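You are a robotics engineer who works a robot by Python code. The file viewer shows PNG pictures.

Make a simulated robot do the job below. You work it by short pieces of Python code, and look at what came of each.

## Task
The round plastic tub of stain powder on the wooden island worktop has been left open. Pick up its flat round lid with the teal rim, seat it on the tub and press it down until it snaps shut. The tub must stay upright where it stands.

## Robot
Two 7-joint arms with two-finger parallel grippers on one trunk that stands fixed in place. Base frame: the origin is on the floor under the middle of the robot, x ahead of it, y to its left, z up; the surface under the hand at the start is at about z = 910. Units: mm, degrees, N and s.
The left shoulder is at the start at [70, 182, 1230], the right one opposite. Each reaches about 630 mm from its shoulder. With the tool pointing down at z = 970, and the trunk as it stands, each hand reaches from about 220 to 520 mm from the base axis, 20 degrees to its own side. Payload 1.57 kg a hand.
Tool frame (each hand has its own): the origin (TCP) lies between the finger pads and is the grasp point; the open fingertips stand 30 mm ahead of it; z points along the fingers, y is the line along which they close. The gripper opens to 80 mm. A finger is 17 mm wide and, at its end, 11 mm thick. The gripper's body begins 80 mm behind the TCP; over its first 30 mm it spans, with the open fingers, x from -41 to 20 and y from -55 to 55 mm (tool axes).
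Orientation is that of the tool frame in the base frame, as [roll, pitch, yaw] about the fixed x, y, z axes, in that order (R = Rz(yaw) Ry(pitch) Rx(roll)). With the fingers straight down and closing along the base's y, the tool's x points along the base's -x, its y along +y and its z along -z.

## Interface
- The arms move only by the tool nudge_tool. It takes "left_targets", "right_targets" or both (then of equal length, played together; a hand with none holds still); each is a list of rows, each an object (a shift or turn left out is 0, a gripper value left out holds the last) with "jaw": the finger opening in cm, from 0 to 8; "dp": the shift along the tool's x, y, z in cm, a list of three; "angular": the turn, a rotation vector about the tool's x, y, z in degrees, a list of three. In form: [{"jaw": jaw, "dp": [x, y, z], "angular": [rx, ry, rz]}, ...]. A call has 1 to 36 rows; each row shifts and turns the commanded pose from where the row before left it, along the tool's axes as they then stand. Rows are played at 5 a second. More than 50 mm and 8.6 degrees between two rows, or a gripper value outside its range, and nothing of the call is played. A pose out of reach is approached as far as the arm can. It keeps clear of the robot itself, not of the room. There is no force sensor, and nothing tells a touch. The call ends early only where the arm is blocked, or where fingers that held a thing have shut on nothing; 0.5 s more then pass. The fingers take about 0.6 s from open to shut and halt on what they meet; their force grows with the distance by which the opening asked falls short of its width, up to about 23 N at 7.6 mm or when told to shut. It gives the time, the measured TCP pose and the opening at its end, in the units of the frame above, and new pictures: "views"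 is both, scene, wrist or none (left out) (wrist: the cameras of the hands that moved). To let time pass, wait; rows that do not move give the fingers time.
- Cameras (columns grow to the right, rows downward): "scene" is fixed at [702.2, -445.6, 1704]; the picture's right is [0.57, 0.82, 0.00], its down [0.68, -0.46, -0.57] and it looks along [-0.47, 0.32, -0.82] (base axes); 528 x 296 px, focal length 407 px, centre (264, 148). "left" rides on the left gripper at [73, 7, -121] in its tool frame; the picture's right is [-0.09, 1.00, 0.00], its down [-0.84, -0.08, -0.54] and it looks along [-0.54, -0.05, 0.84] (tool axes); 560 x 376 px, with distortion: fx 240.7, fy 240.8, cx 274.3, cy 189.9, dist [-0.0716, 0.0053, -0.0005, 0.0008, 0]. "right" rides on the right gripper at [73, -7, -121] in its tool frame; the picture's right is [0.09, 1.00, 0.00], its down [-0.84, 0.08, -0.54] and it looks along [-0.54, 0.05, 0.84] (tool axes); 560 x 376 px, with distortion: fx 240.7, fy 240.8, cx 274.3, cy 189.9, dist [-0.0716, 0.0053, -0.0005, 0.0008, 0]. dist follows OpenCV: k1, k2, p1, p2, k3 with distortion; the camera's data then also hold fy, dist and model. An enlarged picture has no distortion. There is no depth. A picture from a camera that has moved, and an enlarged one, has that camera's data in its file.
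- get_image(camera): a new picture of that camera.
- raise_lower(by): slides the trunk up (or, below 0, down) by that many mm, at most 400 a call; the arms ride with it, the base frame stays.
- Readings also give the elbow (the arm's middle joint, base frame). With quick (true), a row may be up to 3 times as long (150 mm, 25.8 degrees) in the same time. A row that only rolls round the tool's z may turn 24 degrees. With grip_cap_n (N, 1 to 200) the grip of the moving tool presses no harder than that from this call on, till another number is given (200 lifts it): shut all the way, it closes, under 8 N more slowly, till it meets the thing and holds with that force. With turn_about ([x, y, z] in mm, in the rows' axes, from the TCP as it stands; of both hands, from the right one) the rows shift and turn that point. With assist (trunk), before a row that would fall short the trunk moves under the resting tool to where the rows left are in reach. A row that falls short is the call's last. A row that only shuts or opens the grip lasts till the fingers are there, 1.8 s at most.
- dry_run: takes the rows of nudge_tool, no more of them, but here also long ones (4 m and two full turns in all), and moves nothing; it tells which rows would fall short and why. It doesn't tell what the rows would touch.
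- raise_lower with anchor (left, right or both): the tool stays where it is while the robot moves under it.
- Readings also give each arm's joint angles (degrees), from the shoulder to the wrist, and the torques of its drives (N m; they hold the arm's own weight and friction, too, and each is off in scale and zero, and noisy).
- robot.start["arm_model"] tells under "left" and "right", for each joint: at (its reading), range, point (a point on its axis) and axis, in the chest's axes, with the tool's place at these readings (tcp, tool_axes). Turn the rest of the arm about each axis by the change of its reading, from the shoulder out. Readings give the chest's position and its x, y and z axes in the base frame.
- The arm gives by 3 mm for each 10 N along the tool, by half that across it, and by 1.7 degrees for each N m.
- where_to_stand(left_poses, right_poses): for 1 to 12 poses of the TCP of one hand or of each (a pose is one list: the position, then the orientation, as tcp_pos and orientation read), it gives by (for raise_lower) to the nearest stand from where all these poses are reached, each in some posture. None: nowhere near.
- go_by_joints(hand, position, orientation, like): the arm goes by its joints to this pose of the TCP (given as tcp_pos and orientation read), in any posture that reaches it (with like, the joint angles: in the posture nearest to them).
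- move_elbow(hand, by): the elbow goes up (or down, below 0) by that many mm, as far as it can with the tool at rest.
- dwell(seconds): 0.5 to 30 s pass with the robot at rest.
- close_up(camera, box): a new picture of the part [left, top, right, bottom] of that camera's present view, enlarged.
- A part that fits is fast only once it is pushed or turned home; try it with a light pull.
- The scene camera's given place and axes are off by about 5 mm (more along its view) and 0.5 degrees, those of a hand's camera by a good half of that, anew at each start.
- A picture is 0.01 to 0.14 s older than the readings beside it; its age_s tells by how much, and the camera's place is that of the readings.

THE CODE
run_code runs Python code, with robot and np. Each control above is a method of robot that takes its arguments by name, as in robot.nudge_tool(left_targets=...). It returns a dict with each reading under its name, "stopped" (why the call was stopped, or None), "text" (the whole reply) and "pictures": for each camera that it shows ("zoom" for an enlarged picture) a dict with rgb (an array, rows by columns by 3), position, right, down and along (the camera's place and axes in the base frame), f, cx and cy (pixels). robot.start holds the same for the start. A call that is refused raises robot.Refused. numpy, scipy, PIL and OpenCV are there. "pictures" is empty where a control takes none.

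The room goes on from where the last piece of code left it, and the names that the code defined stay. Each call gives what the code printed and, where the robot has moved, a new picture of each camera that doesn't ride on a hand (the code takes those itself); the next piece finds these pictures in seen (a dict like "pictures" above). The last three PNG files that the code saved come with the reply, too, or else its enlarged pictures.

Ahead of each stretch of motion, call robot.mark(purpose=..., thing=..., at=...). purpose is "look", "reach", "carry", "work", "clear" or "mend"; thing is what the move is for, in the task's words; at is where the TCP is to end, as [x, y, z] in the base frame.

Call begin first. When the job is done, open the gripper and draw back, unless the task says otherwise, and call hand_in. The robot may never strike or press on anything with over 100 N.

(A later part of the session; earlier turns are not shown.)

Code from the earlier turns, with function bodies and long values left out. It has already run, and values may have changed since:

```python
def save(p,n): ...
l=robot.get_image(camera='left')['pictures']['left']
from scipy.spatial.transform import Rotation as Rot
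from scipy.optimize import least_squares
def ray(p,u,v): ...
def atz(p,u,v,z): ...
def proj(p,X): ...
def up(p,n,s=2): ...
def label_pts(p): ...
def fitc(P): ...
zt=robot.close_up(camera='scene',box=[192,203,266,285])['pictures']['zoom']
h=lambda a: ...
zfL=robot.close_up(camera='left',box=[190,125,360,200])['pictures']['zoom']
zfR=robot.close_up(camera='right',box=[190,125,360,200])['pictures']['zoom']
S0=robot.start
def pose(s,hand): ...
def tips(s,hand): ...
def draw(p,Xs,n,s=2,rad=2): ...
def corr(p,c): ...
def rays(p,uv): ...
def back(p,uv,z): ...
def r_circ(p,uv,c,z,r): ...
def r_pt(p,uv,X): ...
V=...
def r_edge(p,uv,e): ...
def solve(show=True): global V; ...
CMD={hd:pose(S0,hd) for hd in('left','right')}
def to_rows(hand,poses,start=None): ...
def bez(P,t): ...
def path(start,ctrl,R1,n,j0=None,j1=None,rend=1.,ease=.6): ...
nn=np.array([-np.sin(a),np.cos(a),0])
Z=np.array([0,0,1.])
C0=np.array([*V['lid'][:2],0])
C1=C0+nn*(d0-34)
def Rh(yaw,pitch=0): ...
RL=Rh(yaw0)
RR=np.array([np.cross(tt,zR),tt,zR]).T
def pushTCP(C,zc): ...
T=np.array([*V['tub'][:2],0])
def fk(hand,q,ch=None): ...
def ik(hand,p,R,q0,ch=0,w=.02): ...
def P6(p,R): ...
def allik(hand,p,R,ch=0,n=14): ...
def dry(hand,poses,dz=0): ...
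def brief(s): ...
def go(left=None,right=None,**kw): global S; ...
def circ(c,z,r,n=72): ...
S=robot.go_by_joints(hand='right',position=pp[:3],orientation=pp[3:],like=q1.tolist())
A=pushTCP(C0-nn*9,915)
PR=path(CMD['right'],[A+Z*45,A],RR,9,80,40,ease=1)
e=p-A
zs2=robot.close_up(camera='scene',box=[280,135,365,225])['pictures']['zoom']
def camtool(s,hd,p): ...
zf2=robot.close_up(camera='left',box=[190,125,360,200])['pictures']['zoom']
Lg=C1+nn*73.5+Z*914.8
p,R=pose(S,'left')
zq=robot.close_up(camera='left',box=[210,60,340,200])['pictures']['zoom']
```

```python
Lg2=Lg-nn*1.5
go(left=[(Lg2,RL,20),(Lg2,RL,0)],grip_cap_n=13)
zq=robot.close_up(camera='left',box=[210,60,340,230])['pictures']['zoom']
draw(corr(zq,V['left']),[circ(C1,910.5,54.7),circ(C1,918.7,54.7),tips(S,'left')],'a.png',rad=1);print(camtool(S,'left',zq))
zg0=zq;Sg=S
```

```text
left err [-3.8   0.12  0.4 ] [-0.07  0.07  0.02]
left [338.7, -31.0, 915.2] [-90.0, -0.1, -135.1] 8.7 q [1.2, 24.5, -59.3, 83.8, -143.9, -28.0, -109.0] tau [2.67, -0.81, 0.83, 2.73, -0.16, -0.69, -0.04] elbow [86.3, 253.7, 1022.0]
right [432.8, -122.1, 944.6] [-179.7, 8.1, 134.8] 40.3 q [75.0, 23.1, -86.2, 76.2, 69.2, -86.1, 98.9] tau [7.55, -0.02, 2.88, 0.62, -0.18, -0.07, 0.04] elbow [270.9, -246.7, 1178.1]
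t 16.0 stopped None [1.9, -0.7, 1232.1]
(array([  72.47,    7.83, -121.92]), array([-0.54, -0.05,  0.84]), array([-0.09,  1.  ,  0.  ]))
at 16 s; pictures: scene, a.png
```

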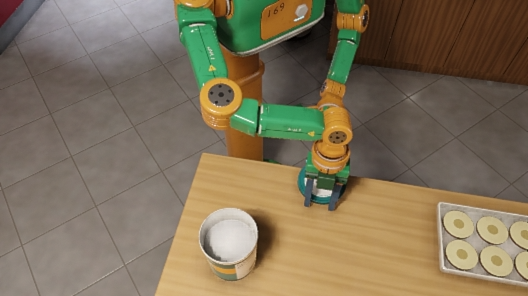

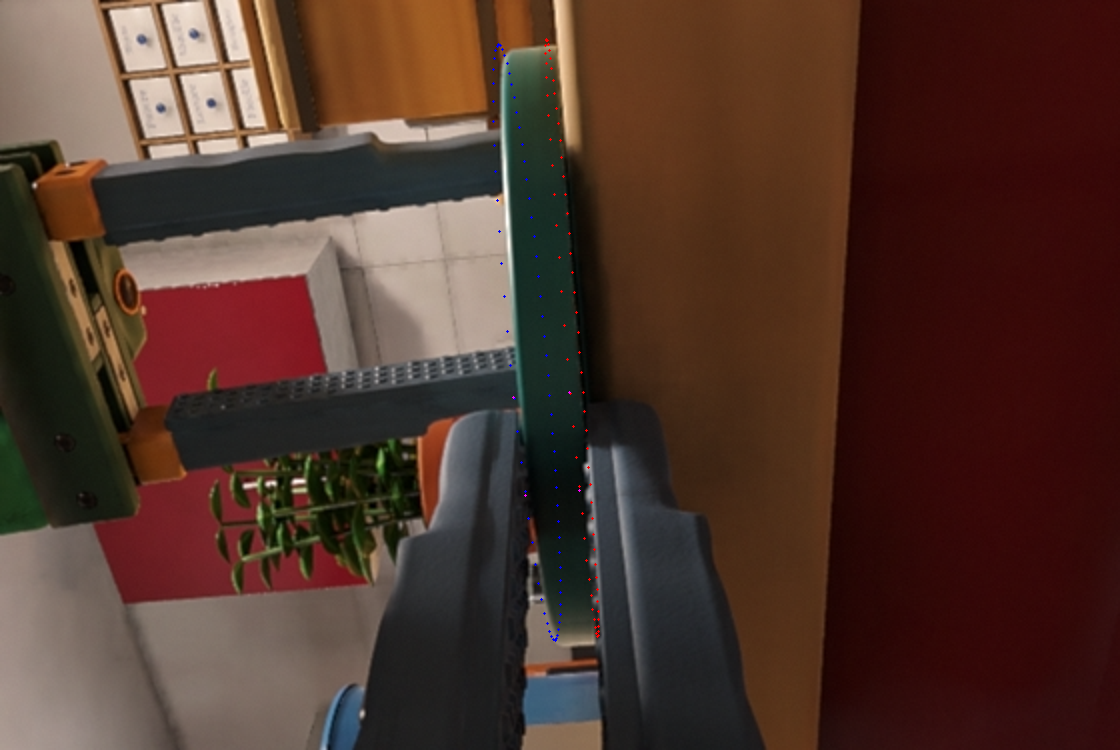

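```python
def Rd(yawx):
    y=np.radians(yawx);x=np.array([np.cos(y),np.sin(y),0]);return np.array([x,np.cross(-Z,x),-Z]).T
RW=Rd(190);W=T+RW[:,0]*20+Z*1140
p0=CMD['right'][0]
PR=path(CMD['right'],[p0-nn*10+Z*140,np.array([425,-200,1145]),W],RW,14,40,80)
PL=[(Lg2,RL,None)]*8+path(CMD['left'],[Lg2+Z*40],RL,6)
t=robot.dry_run(left_targets=to_rows('left',PL),right_targets=to_rows('right',PR))['text'];print(t)
print(dry('right',PR+[(T+Z*1055,RW)]))
for q in PR:
    F=np.array([q[0]+q[1]@[x,y,30] for x in(-9,9) for y in(-52,52)]);print(F[:,2].min().round(),np.hypot(*(F-T)[:,:2].T).min().round(),end=' | ')
```

```text
every row is in reach
every row is in reach
929.0 172.0 | 950.0 168.0 | 974.0 162.0 | 999.0 153.0 | 1023.0 141.0 | 1046.0 125.0 | 1065.0 105.0 | 1081.0 83.0 | 1093.0 58.0 | 1102.0 33.0 | 1107.0 7.0 | 1109.0 18.0 | 1110.0 38.0 | 1110.0 53.0 |
at 16 s; pictures: scene
```

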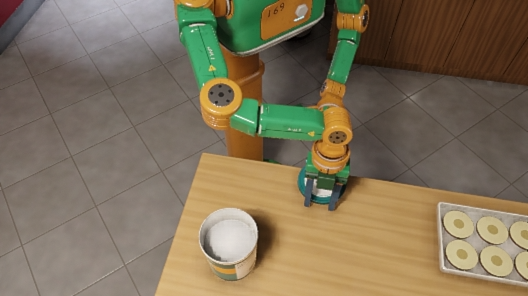

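```python
robot.mark(purpose='carry',thing='lid',at=(Lg2+Z*40).tolist())
go(left=PL,right=PR,views='wrist')
zq=robot.close_up(camera='left',box=[210,60,340,230])['pictures']['zoom'];up(zq,'a.png');zg1=zq
zr4=robot.close_up(camera='right',box=[200,50,350,220])['pictures']['zoom']
draw(corr(zr4,V['right']),[circ(T,1034.1,51.9)],'b.png',rad=1)
zs3=robot.close_up(camera='scene',box=[290,135,360,205])['pictures']['zoom']
draw(corr(zs3,V['scene']),[circ(C1,958,38.8),tips(S,'left')],'c.png',rad=1)
```

```text
left err [-1.9  -0.38 -0.6 ] [0.07 0.07 0.02]
right err [ 1.23 -1.22 -1.3 ] [ 0.2   0.03 -0.1 ]
left [340.6, -31.5, 954.2] [-90.1, 0.0, -135.1] 8.7 q [-4.1, 26.8, -51.7, 99.1, -140.8, -16.2, -115.0] tau [2.31, -0.24, 1.02, 3.55, -0.13, -0.77, -0.02] elbow [71.6, 266.0, 1024.5]
right [411.1, -344.6, 1138.7] [179.8, 0.0, -170.1] 78.5 q [106.5, 50.6, -84.2, 55.0, 88.1, -111.1, -5.3] tau [7.07, -1.29, 2.55, 0.03, -0.16, -0.1, -0.03] elbow [219.7, -334.4, 1280.6]
t 20.0 stopped None [2.4, -1.1, 1231.1]
at 20 s; pictures: scene, a.png, b.png, c.png
```

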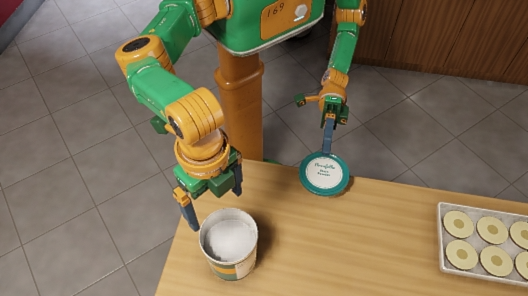

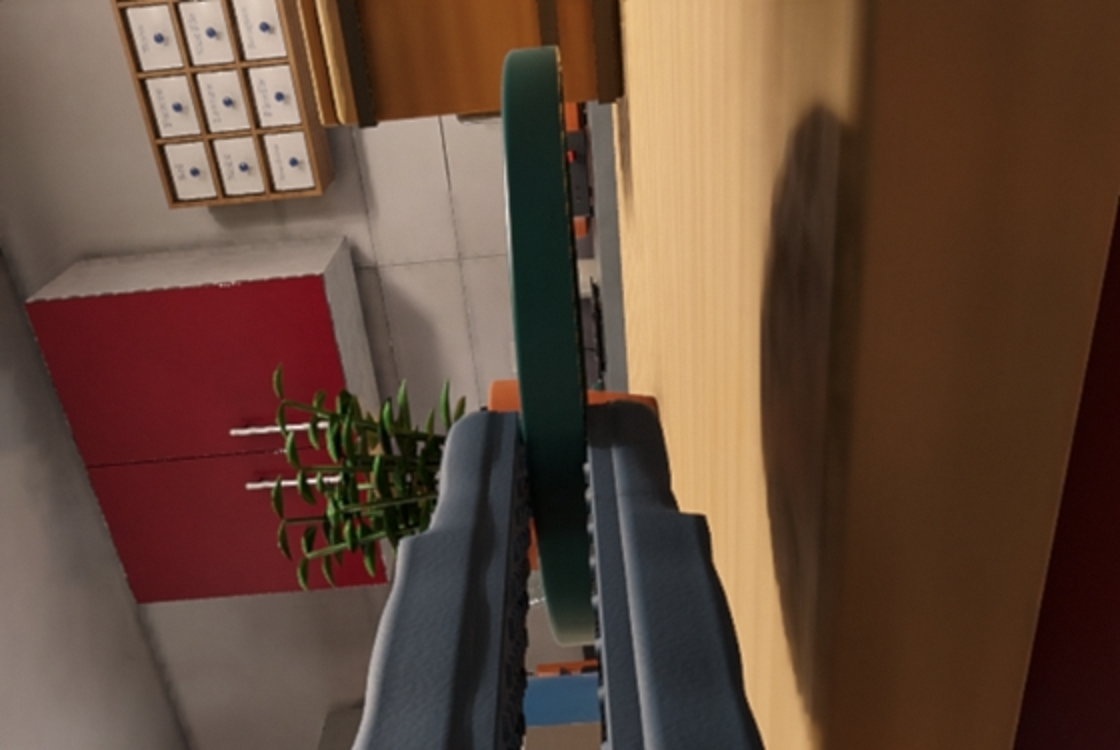

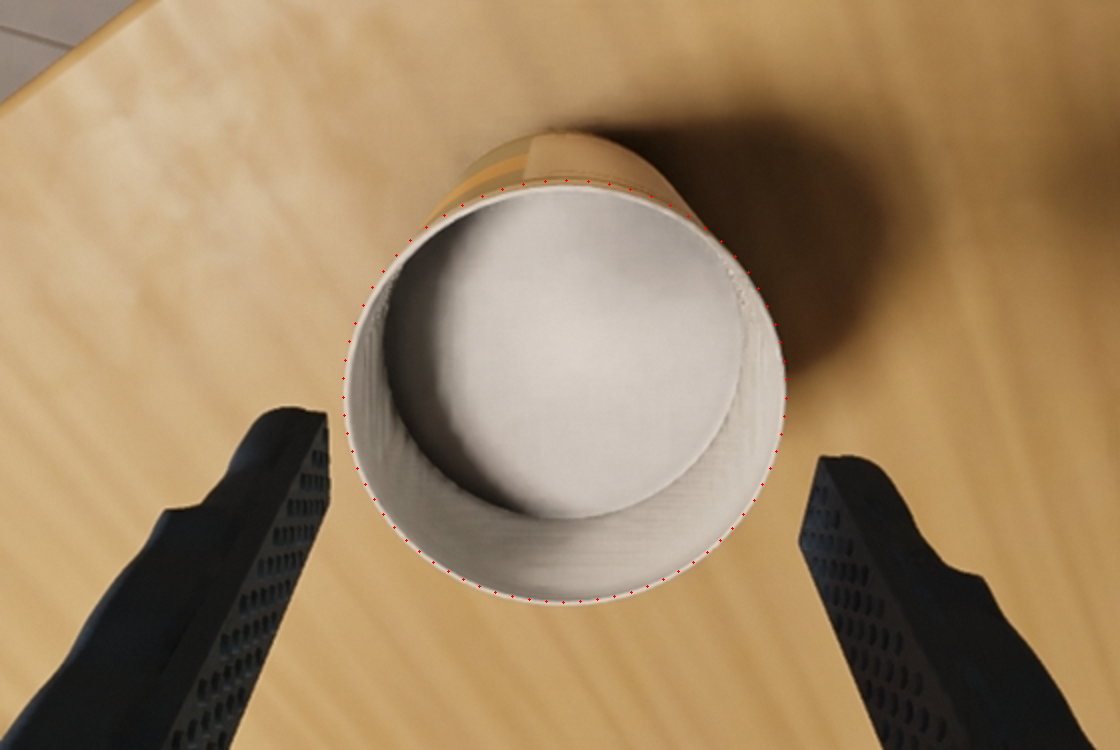

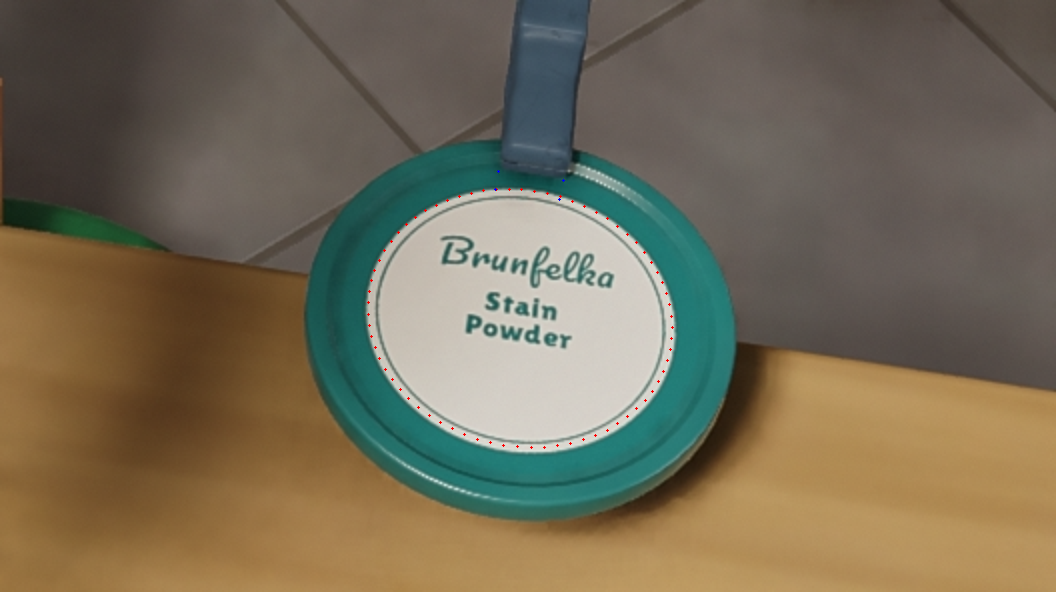

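```python
LO=np.array([0,0.5,75.])
R2=Rh(-72,8)
c0=CMD['left'][0]+RL@LO
cH=T+Z*1055
PC=path((c0,RL),[c0+Z*95+[8,-25,0],np.array([428,-215,1085]),cH],R2,16,ease=.8)
PL=[(c-R@LO,R,None) for c,R,_ in PC]
for c,R,_ in PC:print(round(np.hypot(*(c-T)[:2])),round(c[2]),end=' | ')
cS=T+Z*1041
t=dry('left',PL+[(cS-R2@LO,R2),(cS-R2@LO-R2[:,2]*60,R2)]);print(t)
if t.startswith('every'):
    robot.mark(purpose='carry',thing='lid',at=(cS-R2@LO).tolist())
    go(left=PL,views='wrist')
    zq=robot.close_up(camera='left',box=[210,60,340,230])['pictures']['zoom'];draw(corr(zq,V['left']),[circ(T,1034.1,51.9)],'a.png',rad=1)
    zr5=robot.close_up(camera='right',box=[200,70,350,200])['pictures']['zoom']
    draw(corr(zr5,V['right']),[circ(T,1034.1,51.9)],'b.png',rad=1)
    zs4=robot.close_up(camera='scene',box=[192,195,272,277])['pictures']['zoom']
    draw(corr(zs4,V['scene']),[circ(T,1034.1,51.9)],'c.png',rad=1)
```

```text
256 960 | 252 971 | 246 984 | 237 999 | 225 1014 | 208 1028 | 189 1041 | 166 1052 | 141 1059 | 115 1064 | 89 1065 | 64 1065 | 41 1063 | 22 1060 | 8 1057 | 0 1055 | every row is in reach
left err [-2.33  1.24  0.27] [-0.25 -0.19 -0.1 ]
left [404.3, -268.1, 1066.2] [-97.7, 0.1, -162.1] 8.7 q [45.6, -16.7, -60.1, 57.7, -103.4, 18.0, -135.7] tau [5.26, -2.99, 1.95, 3.46, 0.17, -0.64, -0.03] elbow [221.9, 99.3, 1093.8]
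right [411.2, -344.4, 1138.7] [179.8, 0.0, -170.1] 78.5 q [106.6, 50.9, -84.0, 56.0, 88.3, -111.3, -4.6] tau [6.62, -1.51, 2.45, 0.27, -0.05, -0.09, 0.02] elbow [216.8, -335.3, 1276.4]
t 24.5 stopped None [5.0, -3.3, 1230.5]
at 25 s; pictures: scene, a.png, b.png, c.png
```

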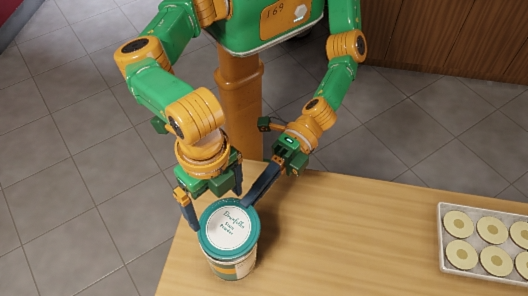

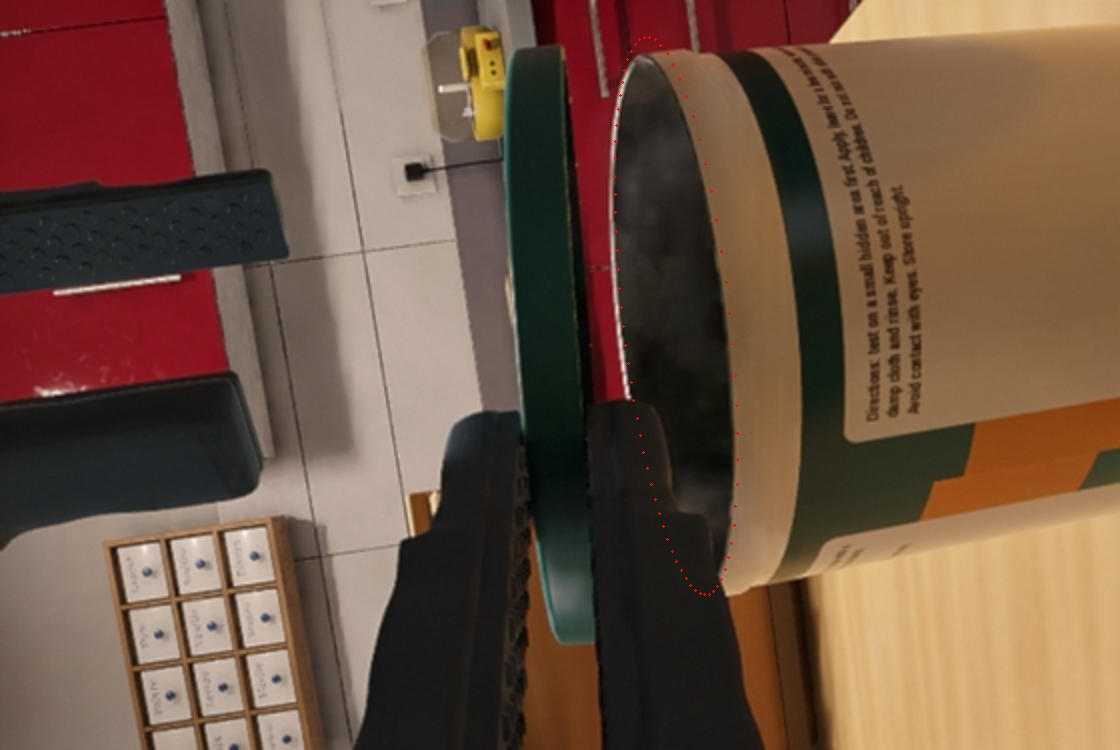

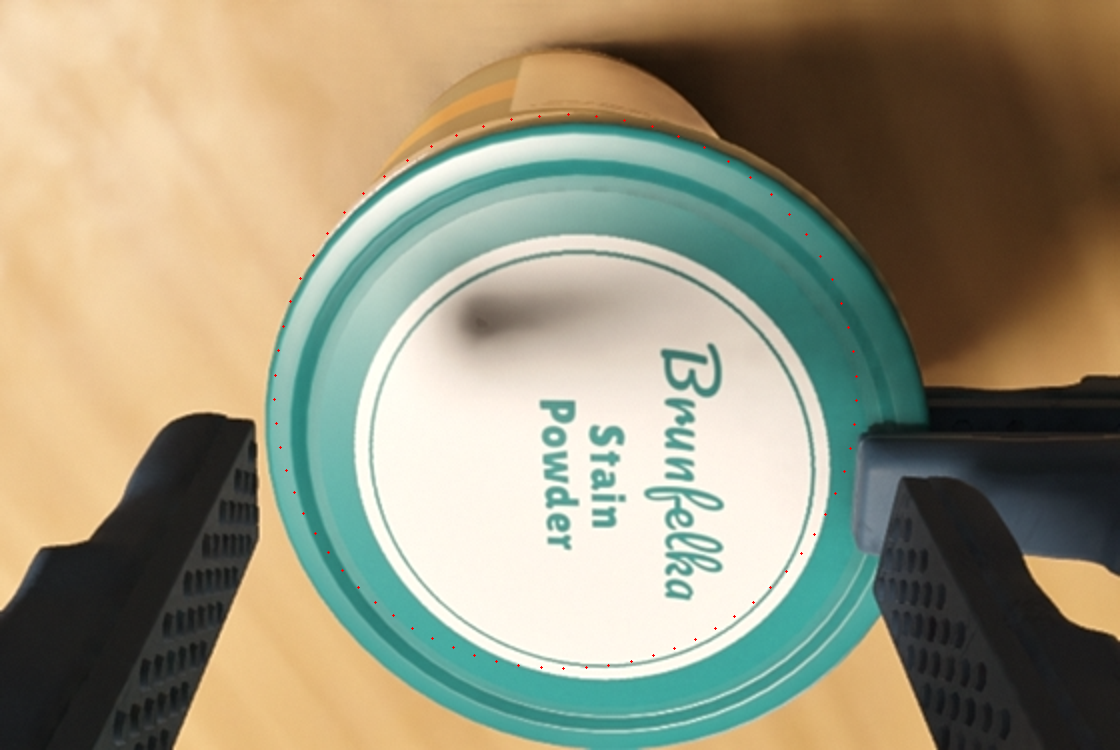

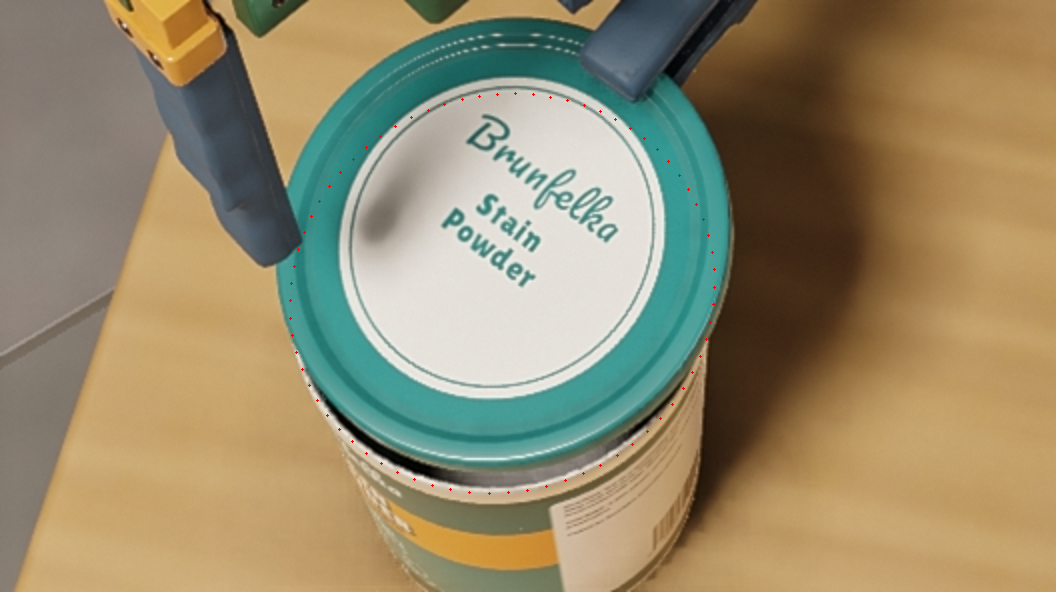

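```python
from scipy.ndimage import map_coordinates,gaussian_filter
def circ3(c,tilt,r,dz=0,n=90):
    t=np.linspace(0,2*np.pi,n,endpoint=False);R=Rot.from_rotvec(np.radians([tilt[0],tilt[1],0])).as_matrix()
    return np.c_[r*np.cos(t),r*np.sin(t),np.full(n,dz)]@R.T+c
def edges(p,X,w=8,ch=0,sign=-1,thr=6):
    uv=proj(p,X);tg=np.roll(uv,-1,0)-np.roll(uv,1,0);nr=np.c_[tg[:,1],-tg[:,0]];nr/=np.linalg.norm(nr,axis=1)[:,None]
    if ((uv-uv.mean(0))*nr).sum()<0:nr=-nr
    im=gaussian_filter(p['rgb'][...,ch].astype(float),.7);s=np.arange(-w,w+.01,.1);o=[]
    H,Wd=im.shape
    for q,n_ in zip(uv,nr):
        P=q+s[:,None]*n_
        if P.min()<1 or P[:,0].max()>Wd-2 or P[:,1].max()>H-2:continue
        g=sign*np.gradient(map_coordinates(im,[P[:,1],P[:,0]],order=3),s);i=g.argmax()
        if g[i]>thr and 0<i<len(s)-1:o.append(P[i])
    return np.array(o)
def r_c3(p,uv,c,tilt,r,dz=0):
    nrm=Rot.from_rotvec(np.radians([tilt[0],tilt[1],0])).apply(Z);c=c+nrm*dz;d=rays(p,uv)
    P=p['position']+d*(((c-p['position'])@nrm)/(d@nrm))[:,None];return np.linalg.norm(P-c,axis=1)-r
def shift(p,d):q=dict(p);q['position']=p['position']+d;return q
def samecam(p,ref):
    q=dict(p)
    for k in('position','right','down','along'):q[k]=ref[k]
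    return q
T3=T+Z*1034.1
cr4=corr(zr4,V['right']);ct=corr(zt,V['scene'])
Er=edges(cr4,circ3(T3,(0,0),51.9),w=5,ch=2);Es=edges(ct,circ3(T3,(0,0),51.9),w=3,ch=2)
print(np.array(fitc(back(cr4,Er,1034.1))),np.array(fitc(back(ct,Es,1034.1))),len(Er),len(Es))
print(zr4['position'],zr5['position'],zr4['along']*100,zr5['along']*100)
cr5=corr(zr5,V['right']);cs4=corr(zs4,V['scene'])
def fitlid(cams,x0,w=10):
    x=np.array(x0,float)
    for ww in (w,4):
        E=[edges(c,circ3(x[:3],x[3:5],x[5]),w=ww,thr=25) for c in cams]
        s=least_squares(lambda x:np.concatenate([r_c3(c,e,x[:3],x[3:5],x[5]) for c,e in zip(cams,E)]),x,loss='soft_l1',f_scale=.2);x=s.x
    print('lid',x,'rel',x[:3]-T3,'rms',np.sqrt(np.mean(s.fun**2)).round(2),[len(e) for e in E]);return x
xl=fitlid([cr5,cs4],[428,-339.5,1058,8.5*.95,8.5*.31,38.9],w=12)
zqa=robot.close_up(camera='left',box=[255,62,325,112])['pictures']['zoom'];up(zqa,'a.png')
zqb=robot.close_up(camera='left',box=[240,140,345,215])['pictures']['zoom'];up(zqb,'b.png')
```

```text
[ 430.52 -339.74   51.95    0.09] [ 429.1  -340.21   51.97    0.21] 90 88
[ 340.  -362.9 1260.9] [ 340.1 -362.8 1260.8] [ 52.34  14.55 -83.96] [ 52.35  14.57 -83.95]
lid [ 428.28 -337.11 1058.67    8.74    3.05   39.29] rel [-1.28  2.8  24.57] rms 0.12 [90, 90]
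at 25 s; pictures: a.png, b.png
```

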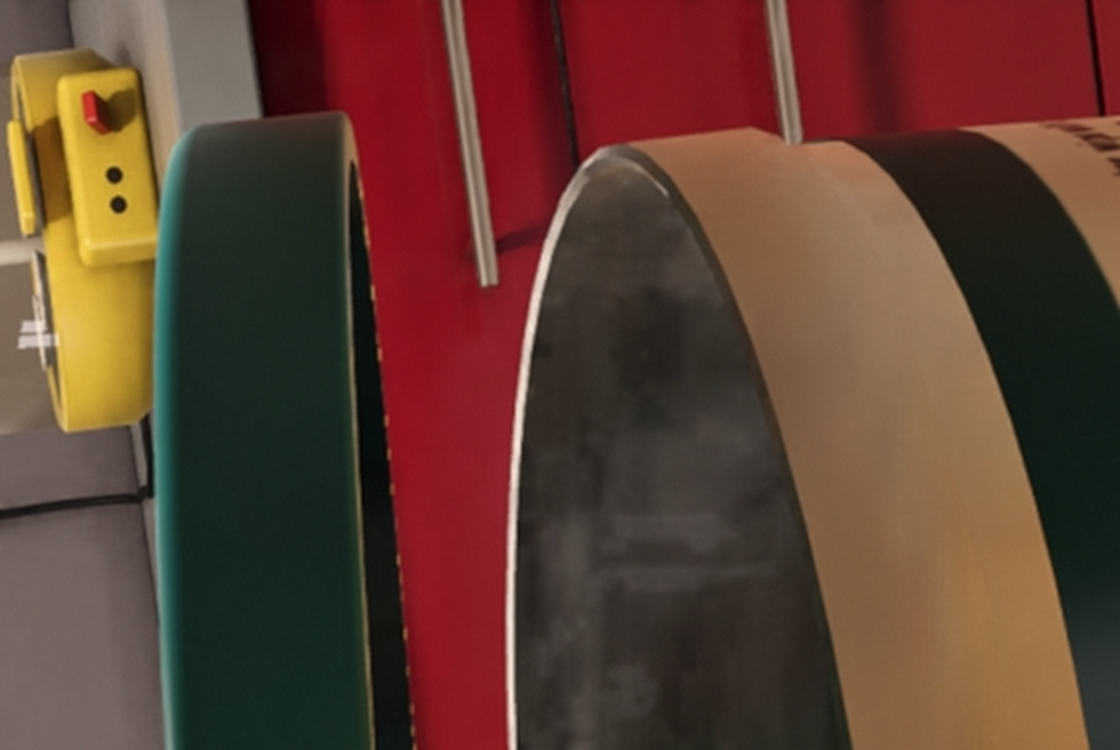

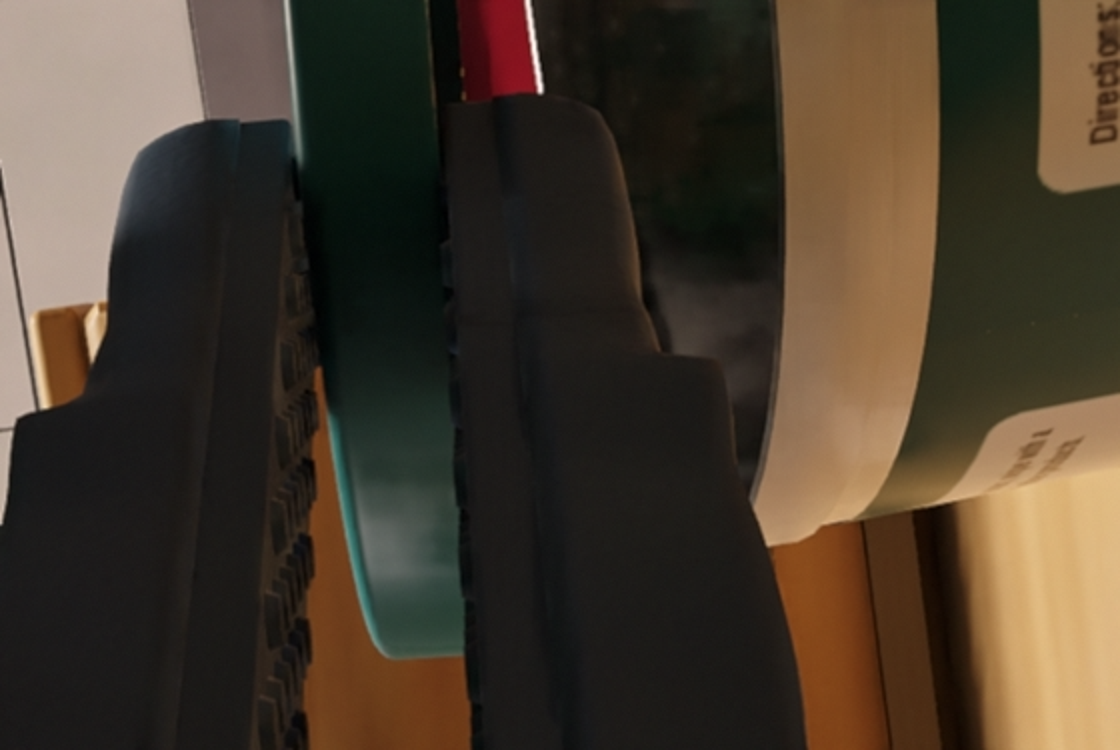

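```python
dR=np.r_[T[:2]-fitc(back(cr4,Er,1034.1))[:2],0];dS=np.r_[T[:2]-fitc(back(ct,Es,1034.1))[:2],0]
REFR=shift(cr4,dR);REFS=shift(ct,dS)
xl=fitlid([samecam(zr5,REFR),samecam(zs4,REFS)],xl)
dd=np.array([np.cos(np.radians(-72)),np.sin(np.radians(-72)),0]);ss=R2[:,0]
print('along,side',(xl[:3]-T3)@dd,(xl[:3]-T3)@ss)
# outer radius from right camera
c=samecam(zr5,REFR);Eo=edges(c,circ3(xl[:3],xl[3:5],55,-.5),w=4,ch=0,sign=1,thr=15)
print('outer',np.percentile(r_c3(c,Eo,xl[:3],xl[3:5],0,-.5),[10,50,90]))
# left camera on tub rim
cq=corr(zq,V['left']);cqa=corr(zqa,V['left']);cqb=corr(zqb,V['left'])
Pa=h([(610,144),(570,182),(535,270),(515,400),(506,550),(505,700),(660,170),(700,235),(745,330),(790,460),(830,620),(850,740)])
Pb=h([(528,10),(537,90),(779,20),(786,200),(781,350),(764,470)])
Pq=h([(611,200),(612,270),(620,350)])
s=least_squares(lambda d:np.r_[np.concatenate([np.min(np.linalg.norm(proj(shift(c_,d),circ3(T3,(0,0),51.95,n=4000))[None]-P_[:,None],axis=2),axis=1)*200/c_['f'] for c_,P_ in((cqa,Pa),(cqb,Pb),(cq,Pq))])/.15,d/1.5],np.zeros(3),diff_step=None,x_scale=1,jac='3-point')
print(s.x,np.abs(s.fun).max());dL=s.x
draw(shift(cq,dL),[circ3(T3,(0,0),51.95),circ3(xl[:3],xl[3:5],55.1,-7.6),circ3(xl[:3],xl[3:5],54.6,.8)],'a.png',rad=1)
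draw(shift(cqa,dL),[circ3(T3,(0,0),51.95),circ3(xl[:3],xl[3:5],55.1,-7.6),circ3(xl[:3],xl[3:5],54.6,.8)],'b.png',rad=2)
draw(shift(cqb,dL),[circ3(T3,(0,0),51.95),circ3(xl[:3],xl[3:5],55.1,-7.6),circ3(xl[:3],xl[3:5],54.6,.8)],'c.png',rad=2)
```

```text
lid [ 427.96 -336.77 1056.91    8.08    2.52   39.51] rel [-1.6   3.13 22.81] rms 0.13 [90, 90]
along,side -3.4757868169030455 0.5530305823165841
outer [55.09 55.3  55.51]
[-1.06 -3.83 -1.35] 4.683190290808022
at 25 s; pictures: a.png, b.png, c.png
```

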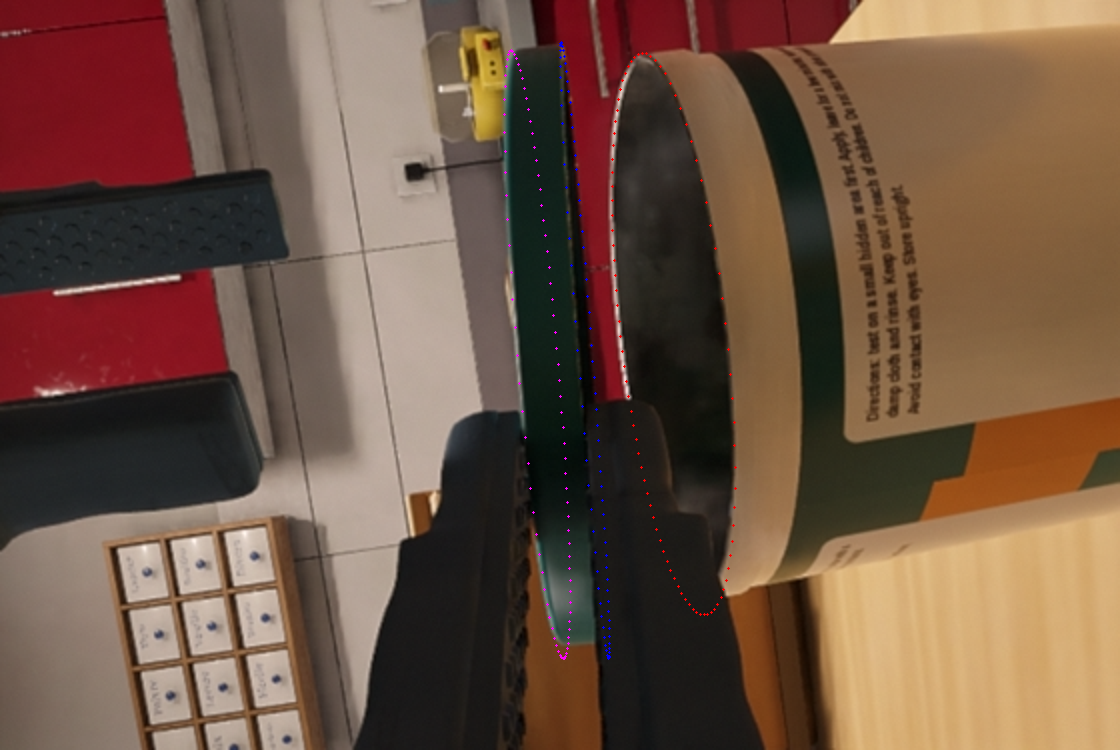

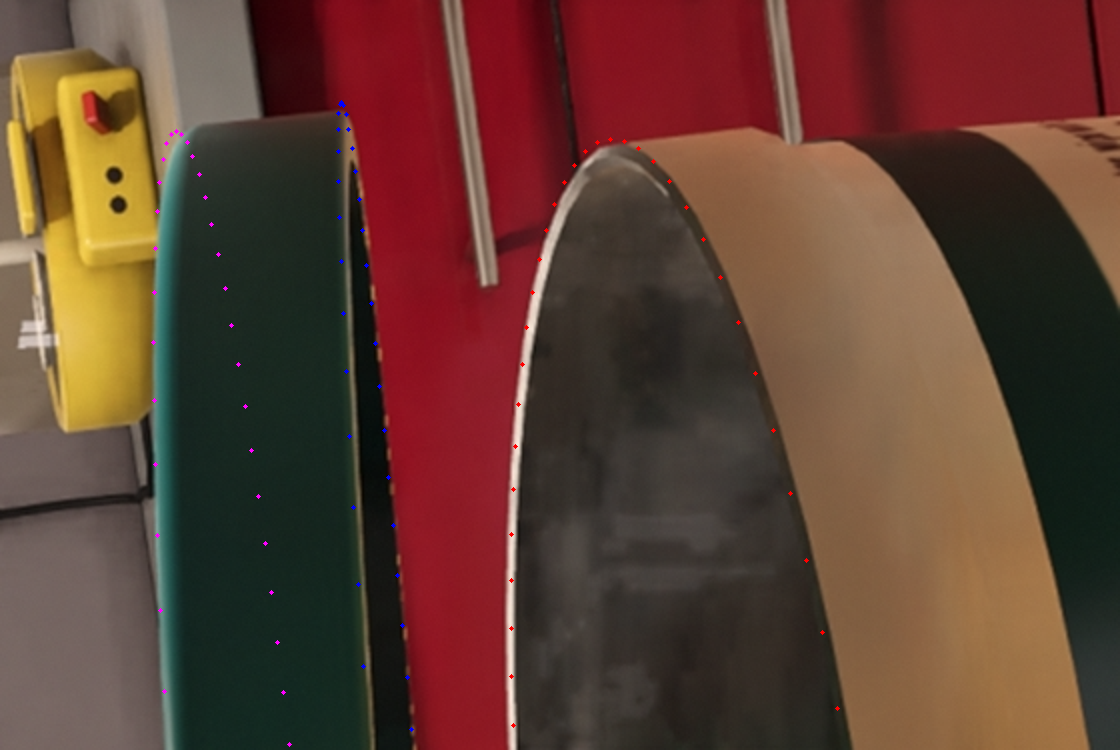

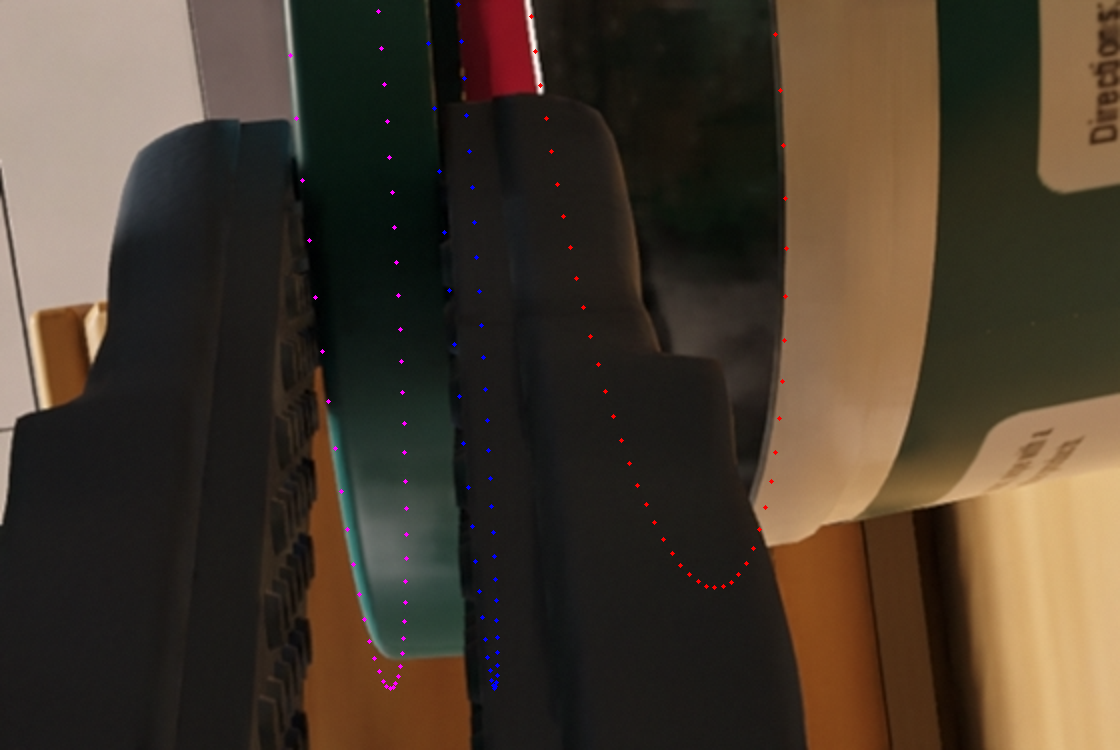

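```python
def lmove(d_al,d_side,d_z,dpitch=0,start=None):
    p,R=(start or CMD['left'])[:2];piv=p+R@[0,0,22]
    Rn=Rot.from_rotvec(-ss*np.radians(dpitch)).as_matrix()@R
    return piv+dd*d_al+ss*d_side+Z*d_z-Rn@[0,0,22],Rn
def look(x0):
    global zq,zr5,zs4,xl
    zr5=robot.close_up(camera='right',box=[200,70,350,200])['pictures']['zoom'];zs4=robot.close_up(camera='scene',box=[192,195,272,277])['pictures']['zoom']
    zq=robot.close_up(camera='left',box=[210,60,340,230])['pictures']['zoom']
    print('rcam moved',zr5['position']-zr4['position'])
    xl=fitlid([samecam(zr5,REFR),samecam(zs4,REFS)],x0,w=12)
    print('along,side',(xl[:3]-T3)@dd,(xl[:3]-T3)@ss,'pitch,roll',-xl[3:5]@ss[:2],xl[3:5]@dd[:2])
    up(zq,'a.png');draw(samecam(zr5,REFR),[circ3(T3,(0,0),51.95),circ3(xl[:3],xl[3:5],xl[5])],'b.png',rad=1);up(zs4,'c.png')
g=lmove(5.8,-.4,-4,1.2);print(g[1][:,2])
go(left=path(CMD['left'],[g[0]],g[1],3))
x0=xl.copy();x0[:3]+=dd*5.8-Z*5;x0[3:5]*=1.14
look(x0)
```

```text
[ 0.31 -0.94 -0.16]
left err [-3.53  1.2   0.91] [-0.1  -0.03 -0.2 ]
left [405.3, -273.6, 1063.3] [-99.1, 0.0, -162.2] 8.7 q [48.2, -18.3, -62.3, 53.9, -100.9, 17.2, -135.5] tau [5.93, -3.46, 2.1, 3.06, 0.14, -0.63, -0.02] elbow [225.9, 91.4, 1105.5]
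right [411.2, -344.5, 1138.6] [179.8, 0.0, -170.1] 78.5 q [106.6, 50.9, -84.0, 56.1, 88.3, -111.3, -4.6] tau [6.85, -1.45, 2.31, 0.25, -0.05, -0.05, -0.01] elbow [216.8, -335.3, 1276.4]
t 25.4 stopped None [5.1, -3.3, 1230.5]
rcam moved [ 0.2  0.1 -0.1]
lid [ 429.56 -342.1  1051.84    9.52    3.13   39.5 ] rel [-0.01 -2.19 17.74] rms 0.12 [90, 90]
along,side 2.0809187699990193 0.6816928231000546 pitch,roll 10.015565311179802 -0.03352745860667508
at 25 s; pictures: scene, a.png, b.png, c.png
```

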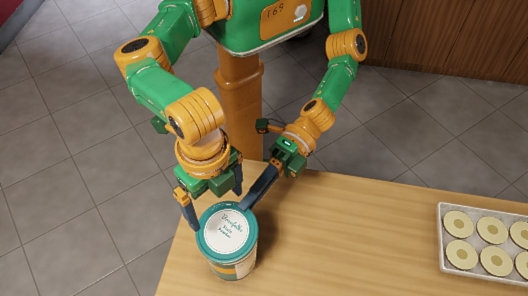

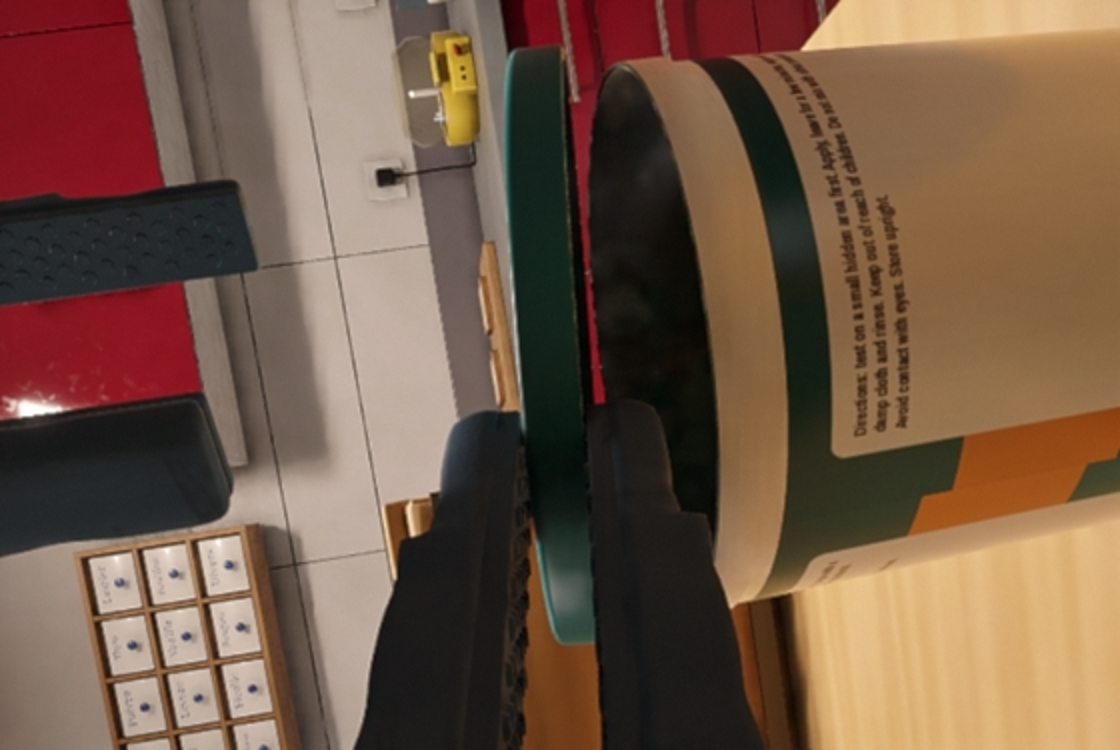

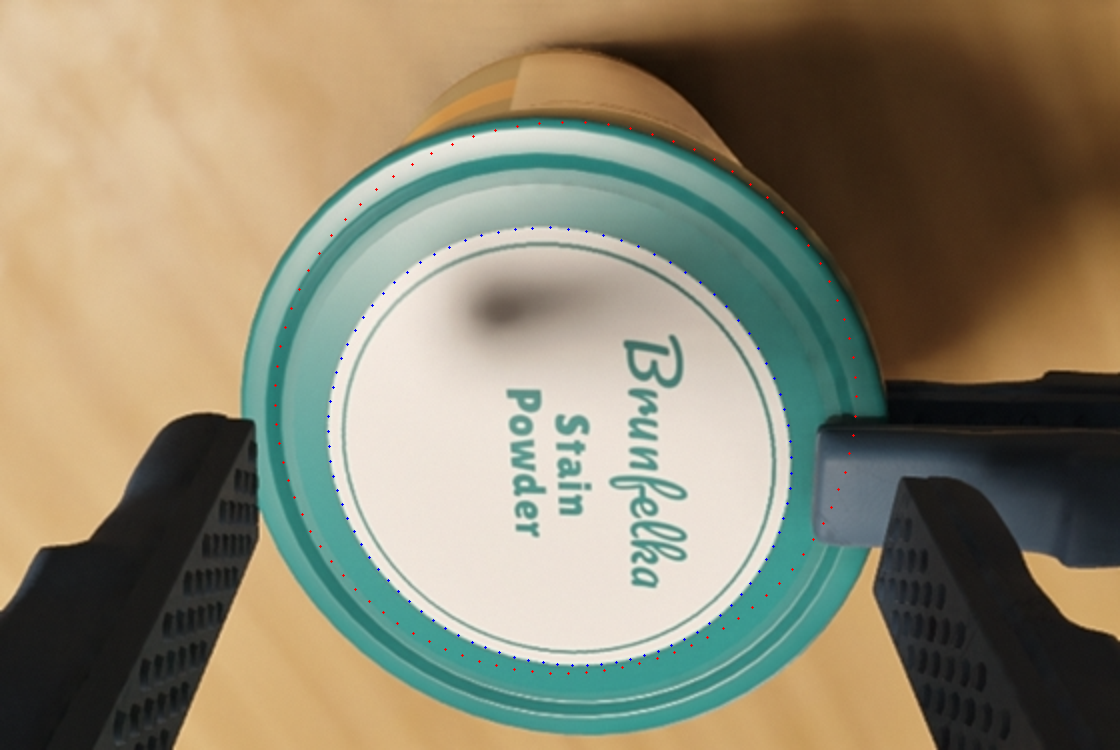

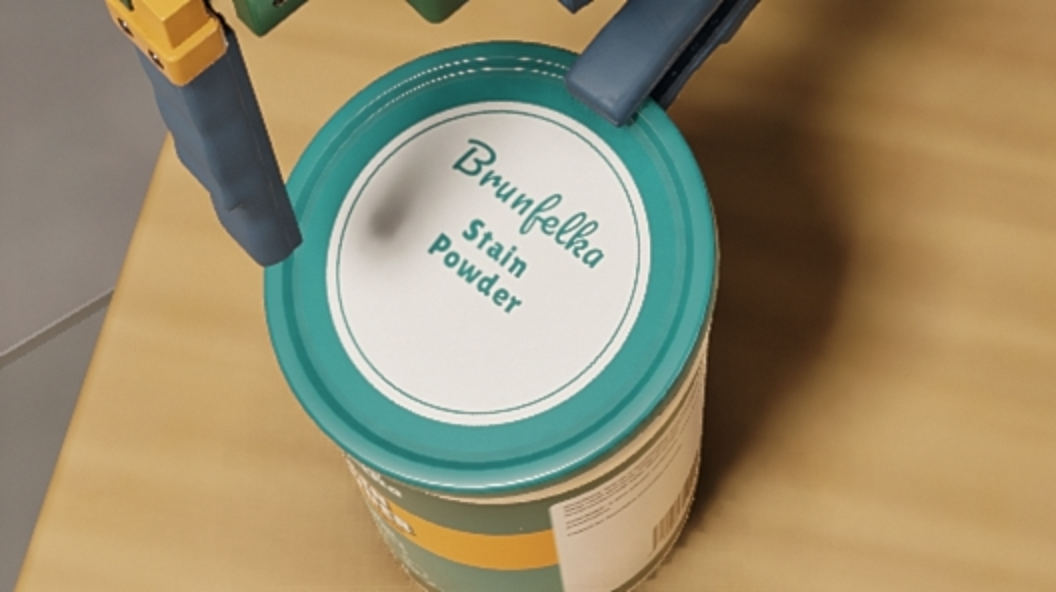

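```python
g=lmove(.4,-.6,-4.6)
go(left=path(CMD['left'],[g[0]],g[1],3))
x0=xl.copy();x0[2]-=4.5
look(x0)
```

```text
left err [-2.12  0.89  1.51] [-0.06 -0.13 -0.1 ]
left [407.4, -274.1, 1059.3] [-99.1, 0.1, -162.1] 8.8 q [49.1, -18.3, -64.4, 51.9, -93.8, 15.6, -140.8] tau [6.15, -2.71, 2.02, 3.06, 0.19, -0.47, 0.01] elbow [225.7, 94.1, 1106.4]
right [411.1, -344.4, 1138.7] [179.8, 0.1, -170.1] 78.5 q [106.6, 50.9, -84.0, 56.1, 88.3, -111.3, -4.5] tau [6.16, -1.09, 2.4, -0.04, -0.07, -0.03, -0.02] elbow [216.4, -339.8, 1278.3]
t 26.4 stopped None [4.9, -3.3, 1230.6]
rcam moved [0.1 0.1 0. ]
lid [ 430.94 -342.42 1047.3     9.44    3.11   39.47] rel [ 1.37 -2.51 13.2 ] rms 0.13 [90, 90]
along,side 2.8132993490781626 -0.5293171597400066 pitch,roll 9.942531760037093 -0.041944983423198814
at 26 s; pictures: scene, a.png, b.png, c.png
```

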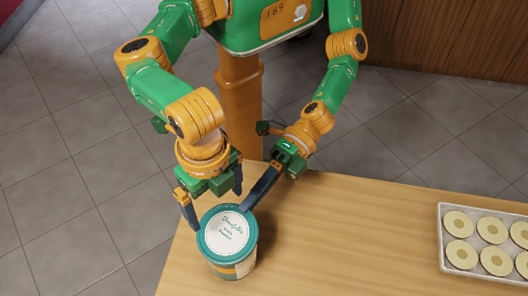

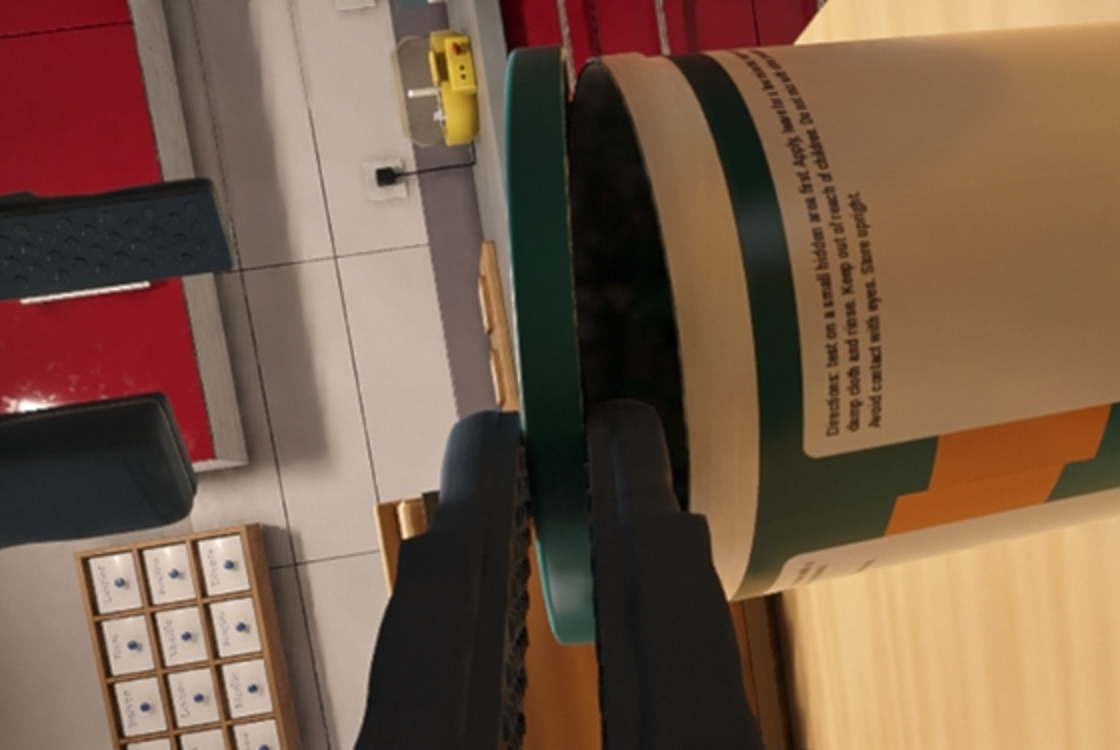

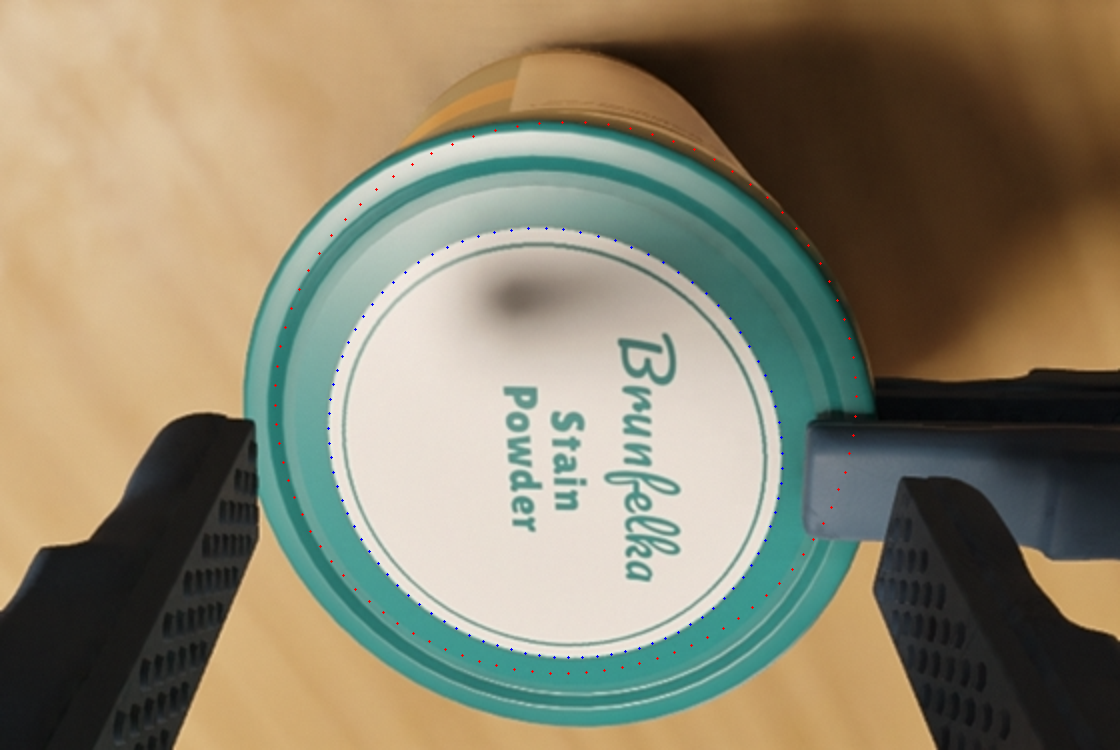

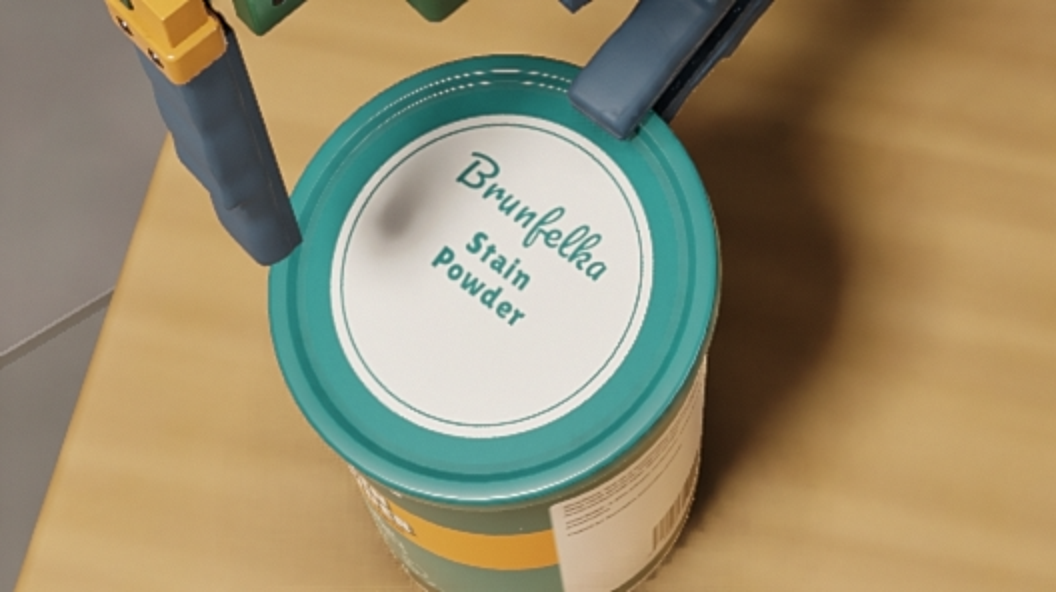

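```python
gEnd=lmove(-45,0,3)
robot.mark(purpose='clear',thing='lid',at=gEnd[0].tolist())
g1=lmove(0,.2,.8);g2=lmove(-.5,.4,1.3)
go(left=[(*g1,13.5),(*g2,13.5)])
x0=xl.copy();x0[2]-=1.5
look(x0)
```

```text
left err [-2.49  0.74 -0.29] [-0.03  0.1  -0.1 ]
left [406.5, -273.9, 1058.8] [-99.2, -0.1, -162.1] 13.8 q [49.5, -18.0, -65.2, 52.6, -95.7, 15.2, -137.8] tau [6.21, -2.67, 1.82, 3.17, 0.08, -0.5, -0.02] elbow [228.3, 95.0, 1109.5]
right [411.1, -344.5, 1138.7] [179.8, 0.0, -170.1] 78.5 q [106.6, 50.9, -84.0, 56.1, 88.3, -111.3, -4.6] tau [6.49, -1.11, 2.33, 0.06, -0.08, -0.04, -0.01] elbow [216.4, -339.8, 1278.3]
t 27.4 stopped None [4.9, -3.3, 1230.6]
rcam moved [0.  0.1 0. ]
lid [ 430.71 -343.22 1045.11   10.03    3.51   39.47] rel [ 1.14 -3.31 11.01] rms 0.23 [89, 90]
along,side 3.5020775634401455 -0.06345733530695401 pitch,roll 10.627723488828485 -0.2411929454481483
at 27 s; pictures: scene, a.png, b.png, c.png
```

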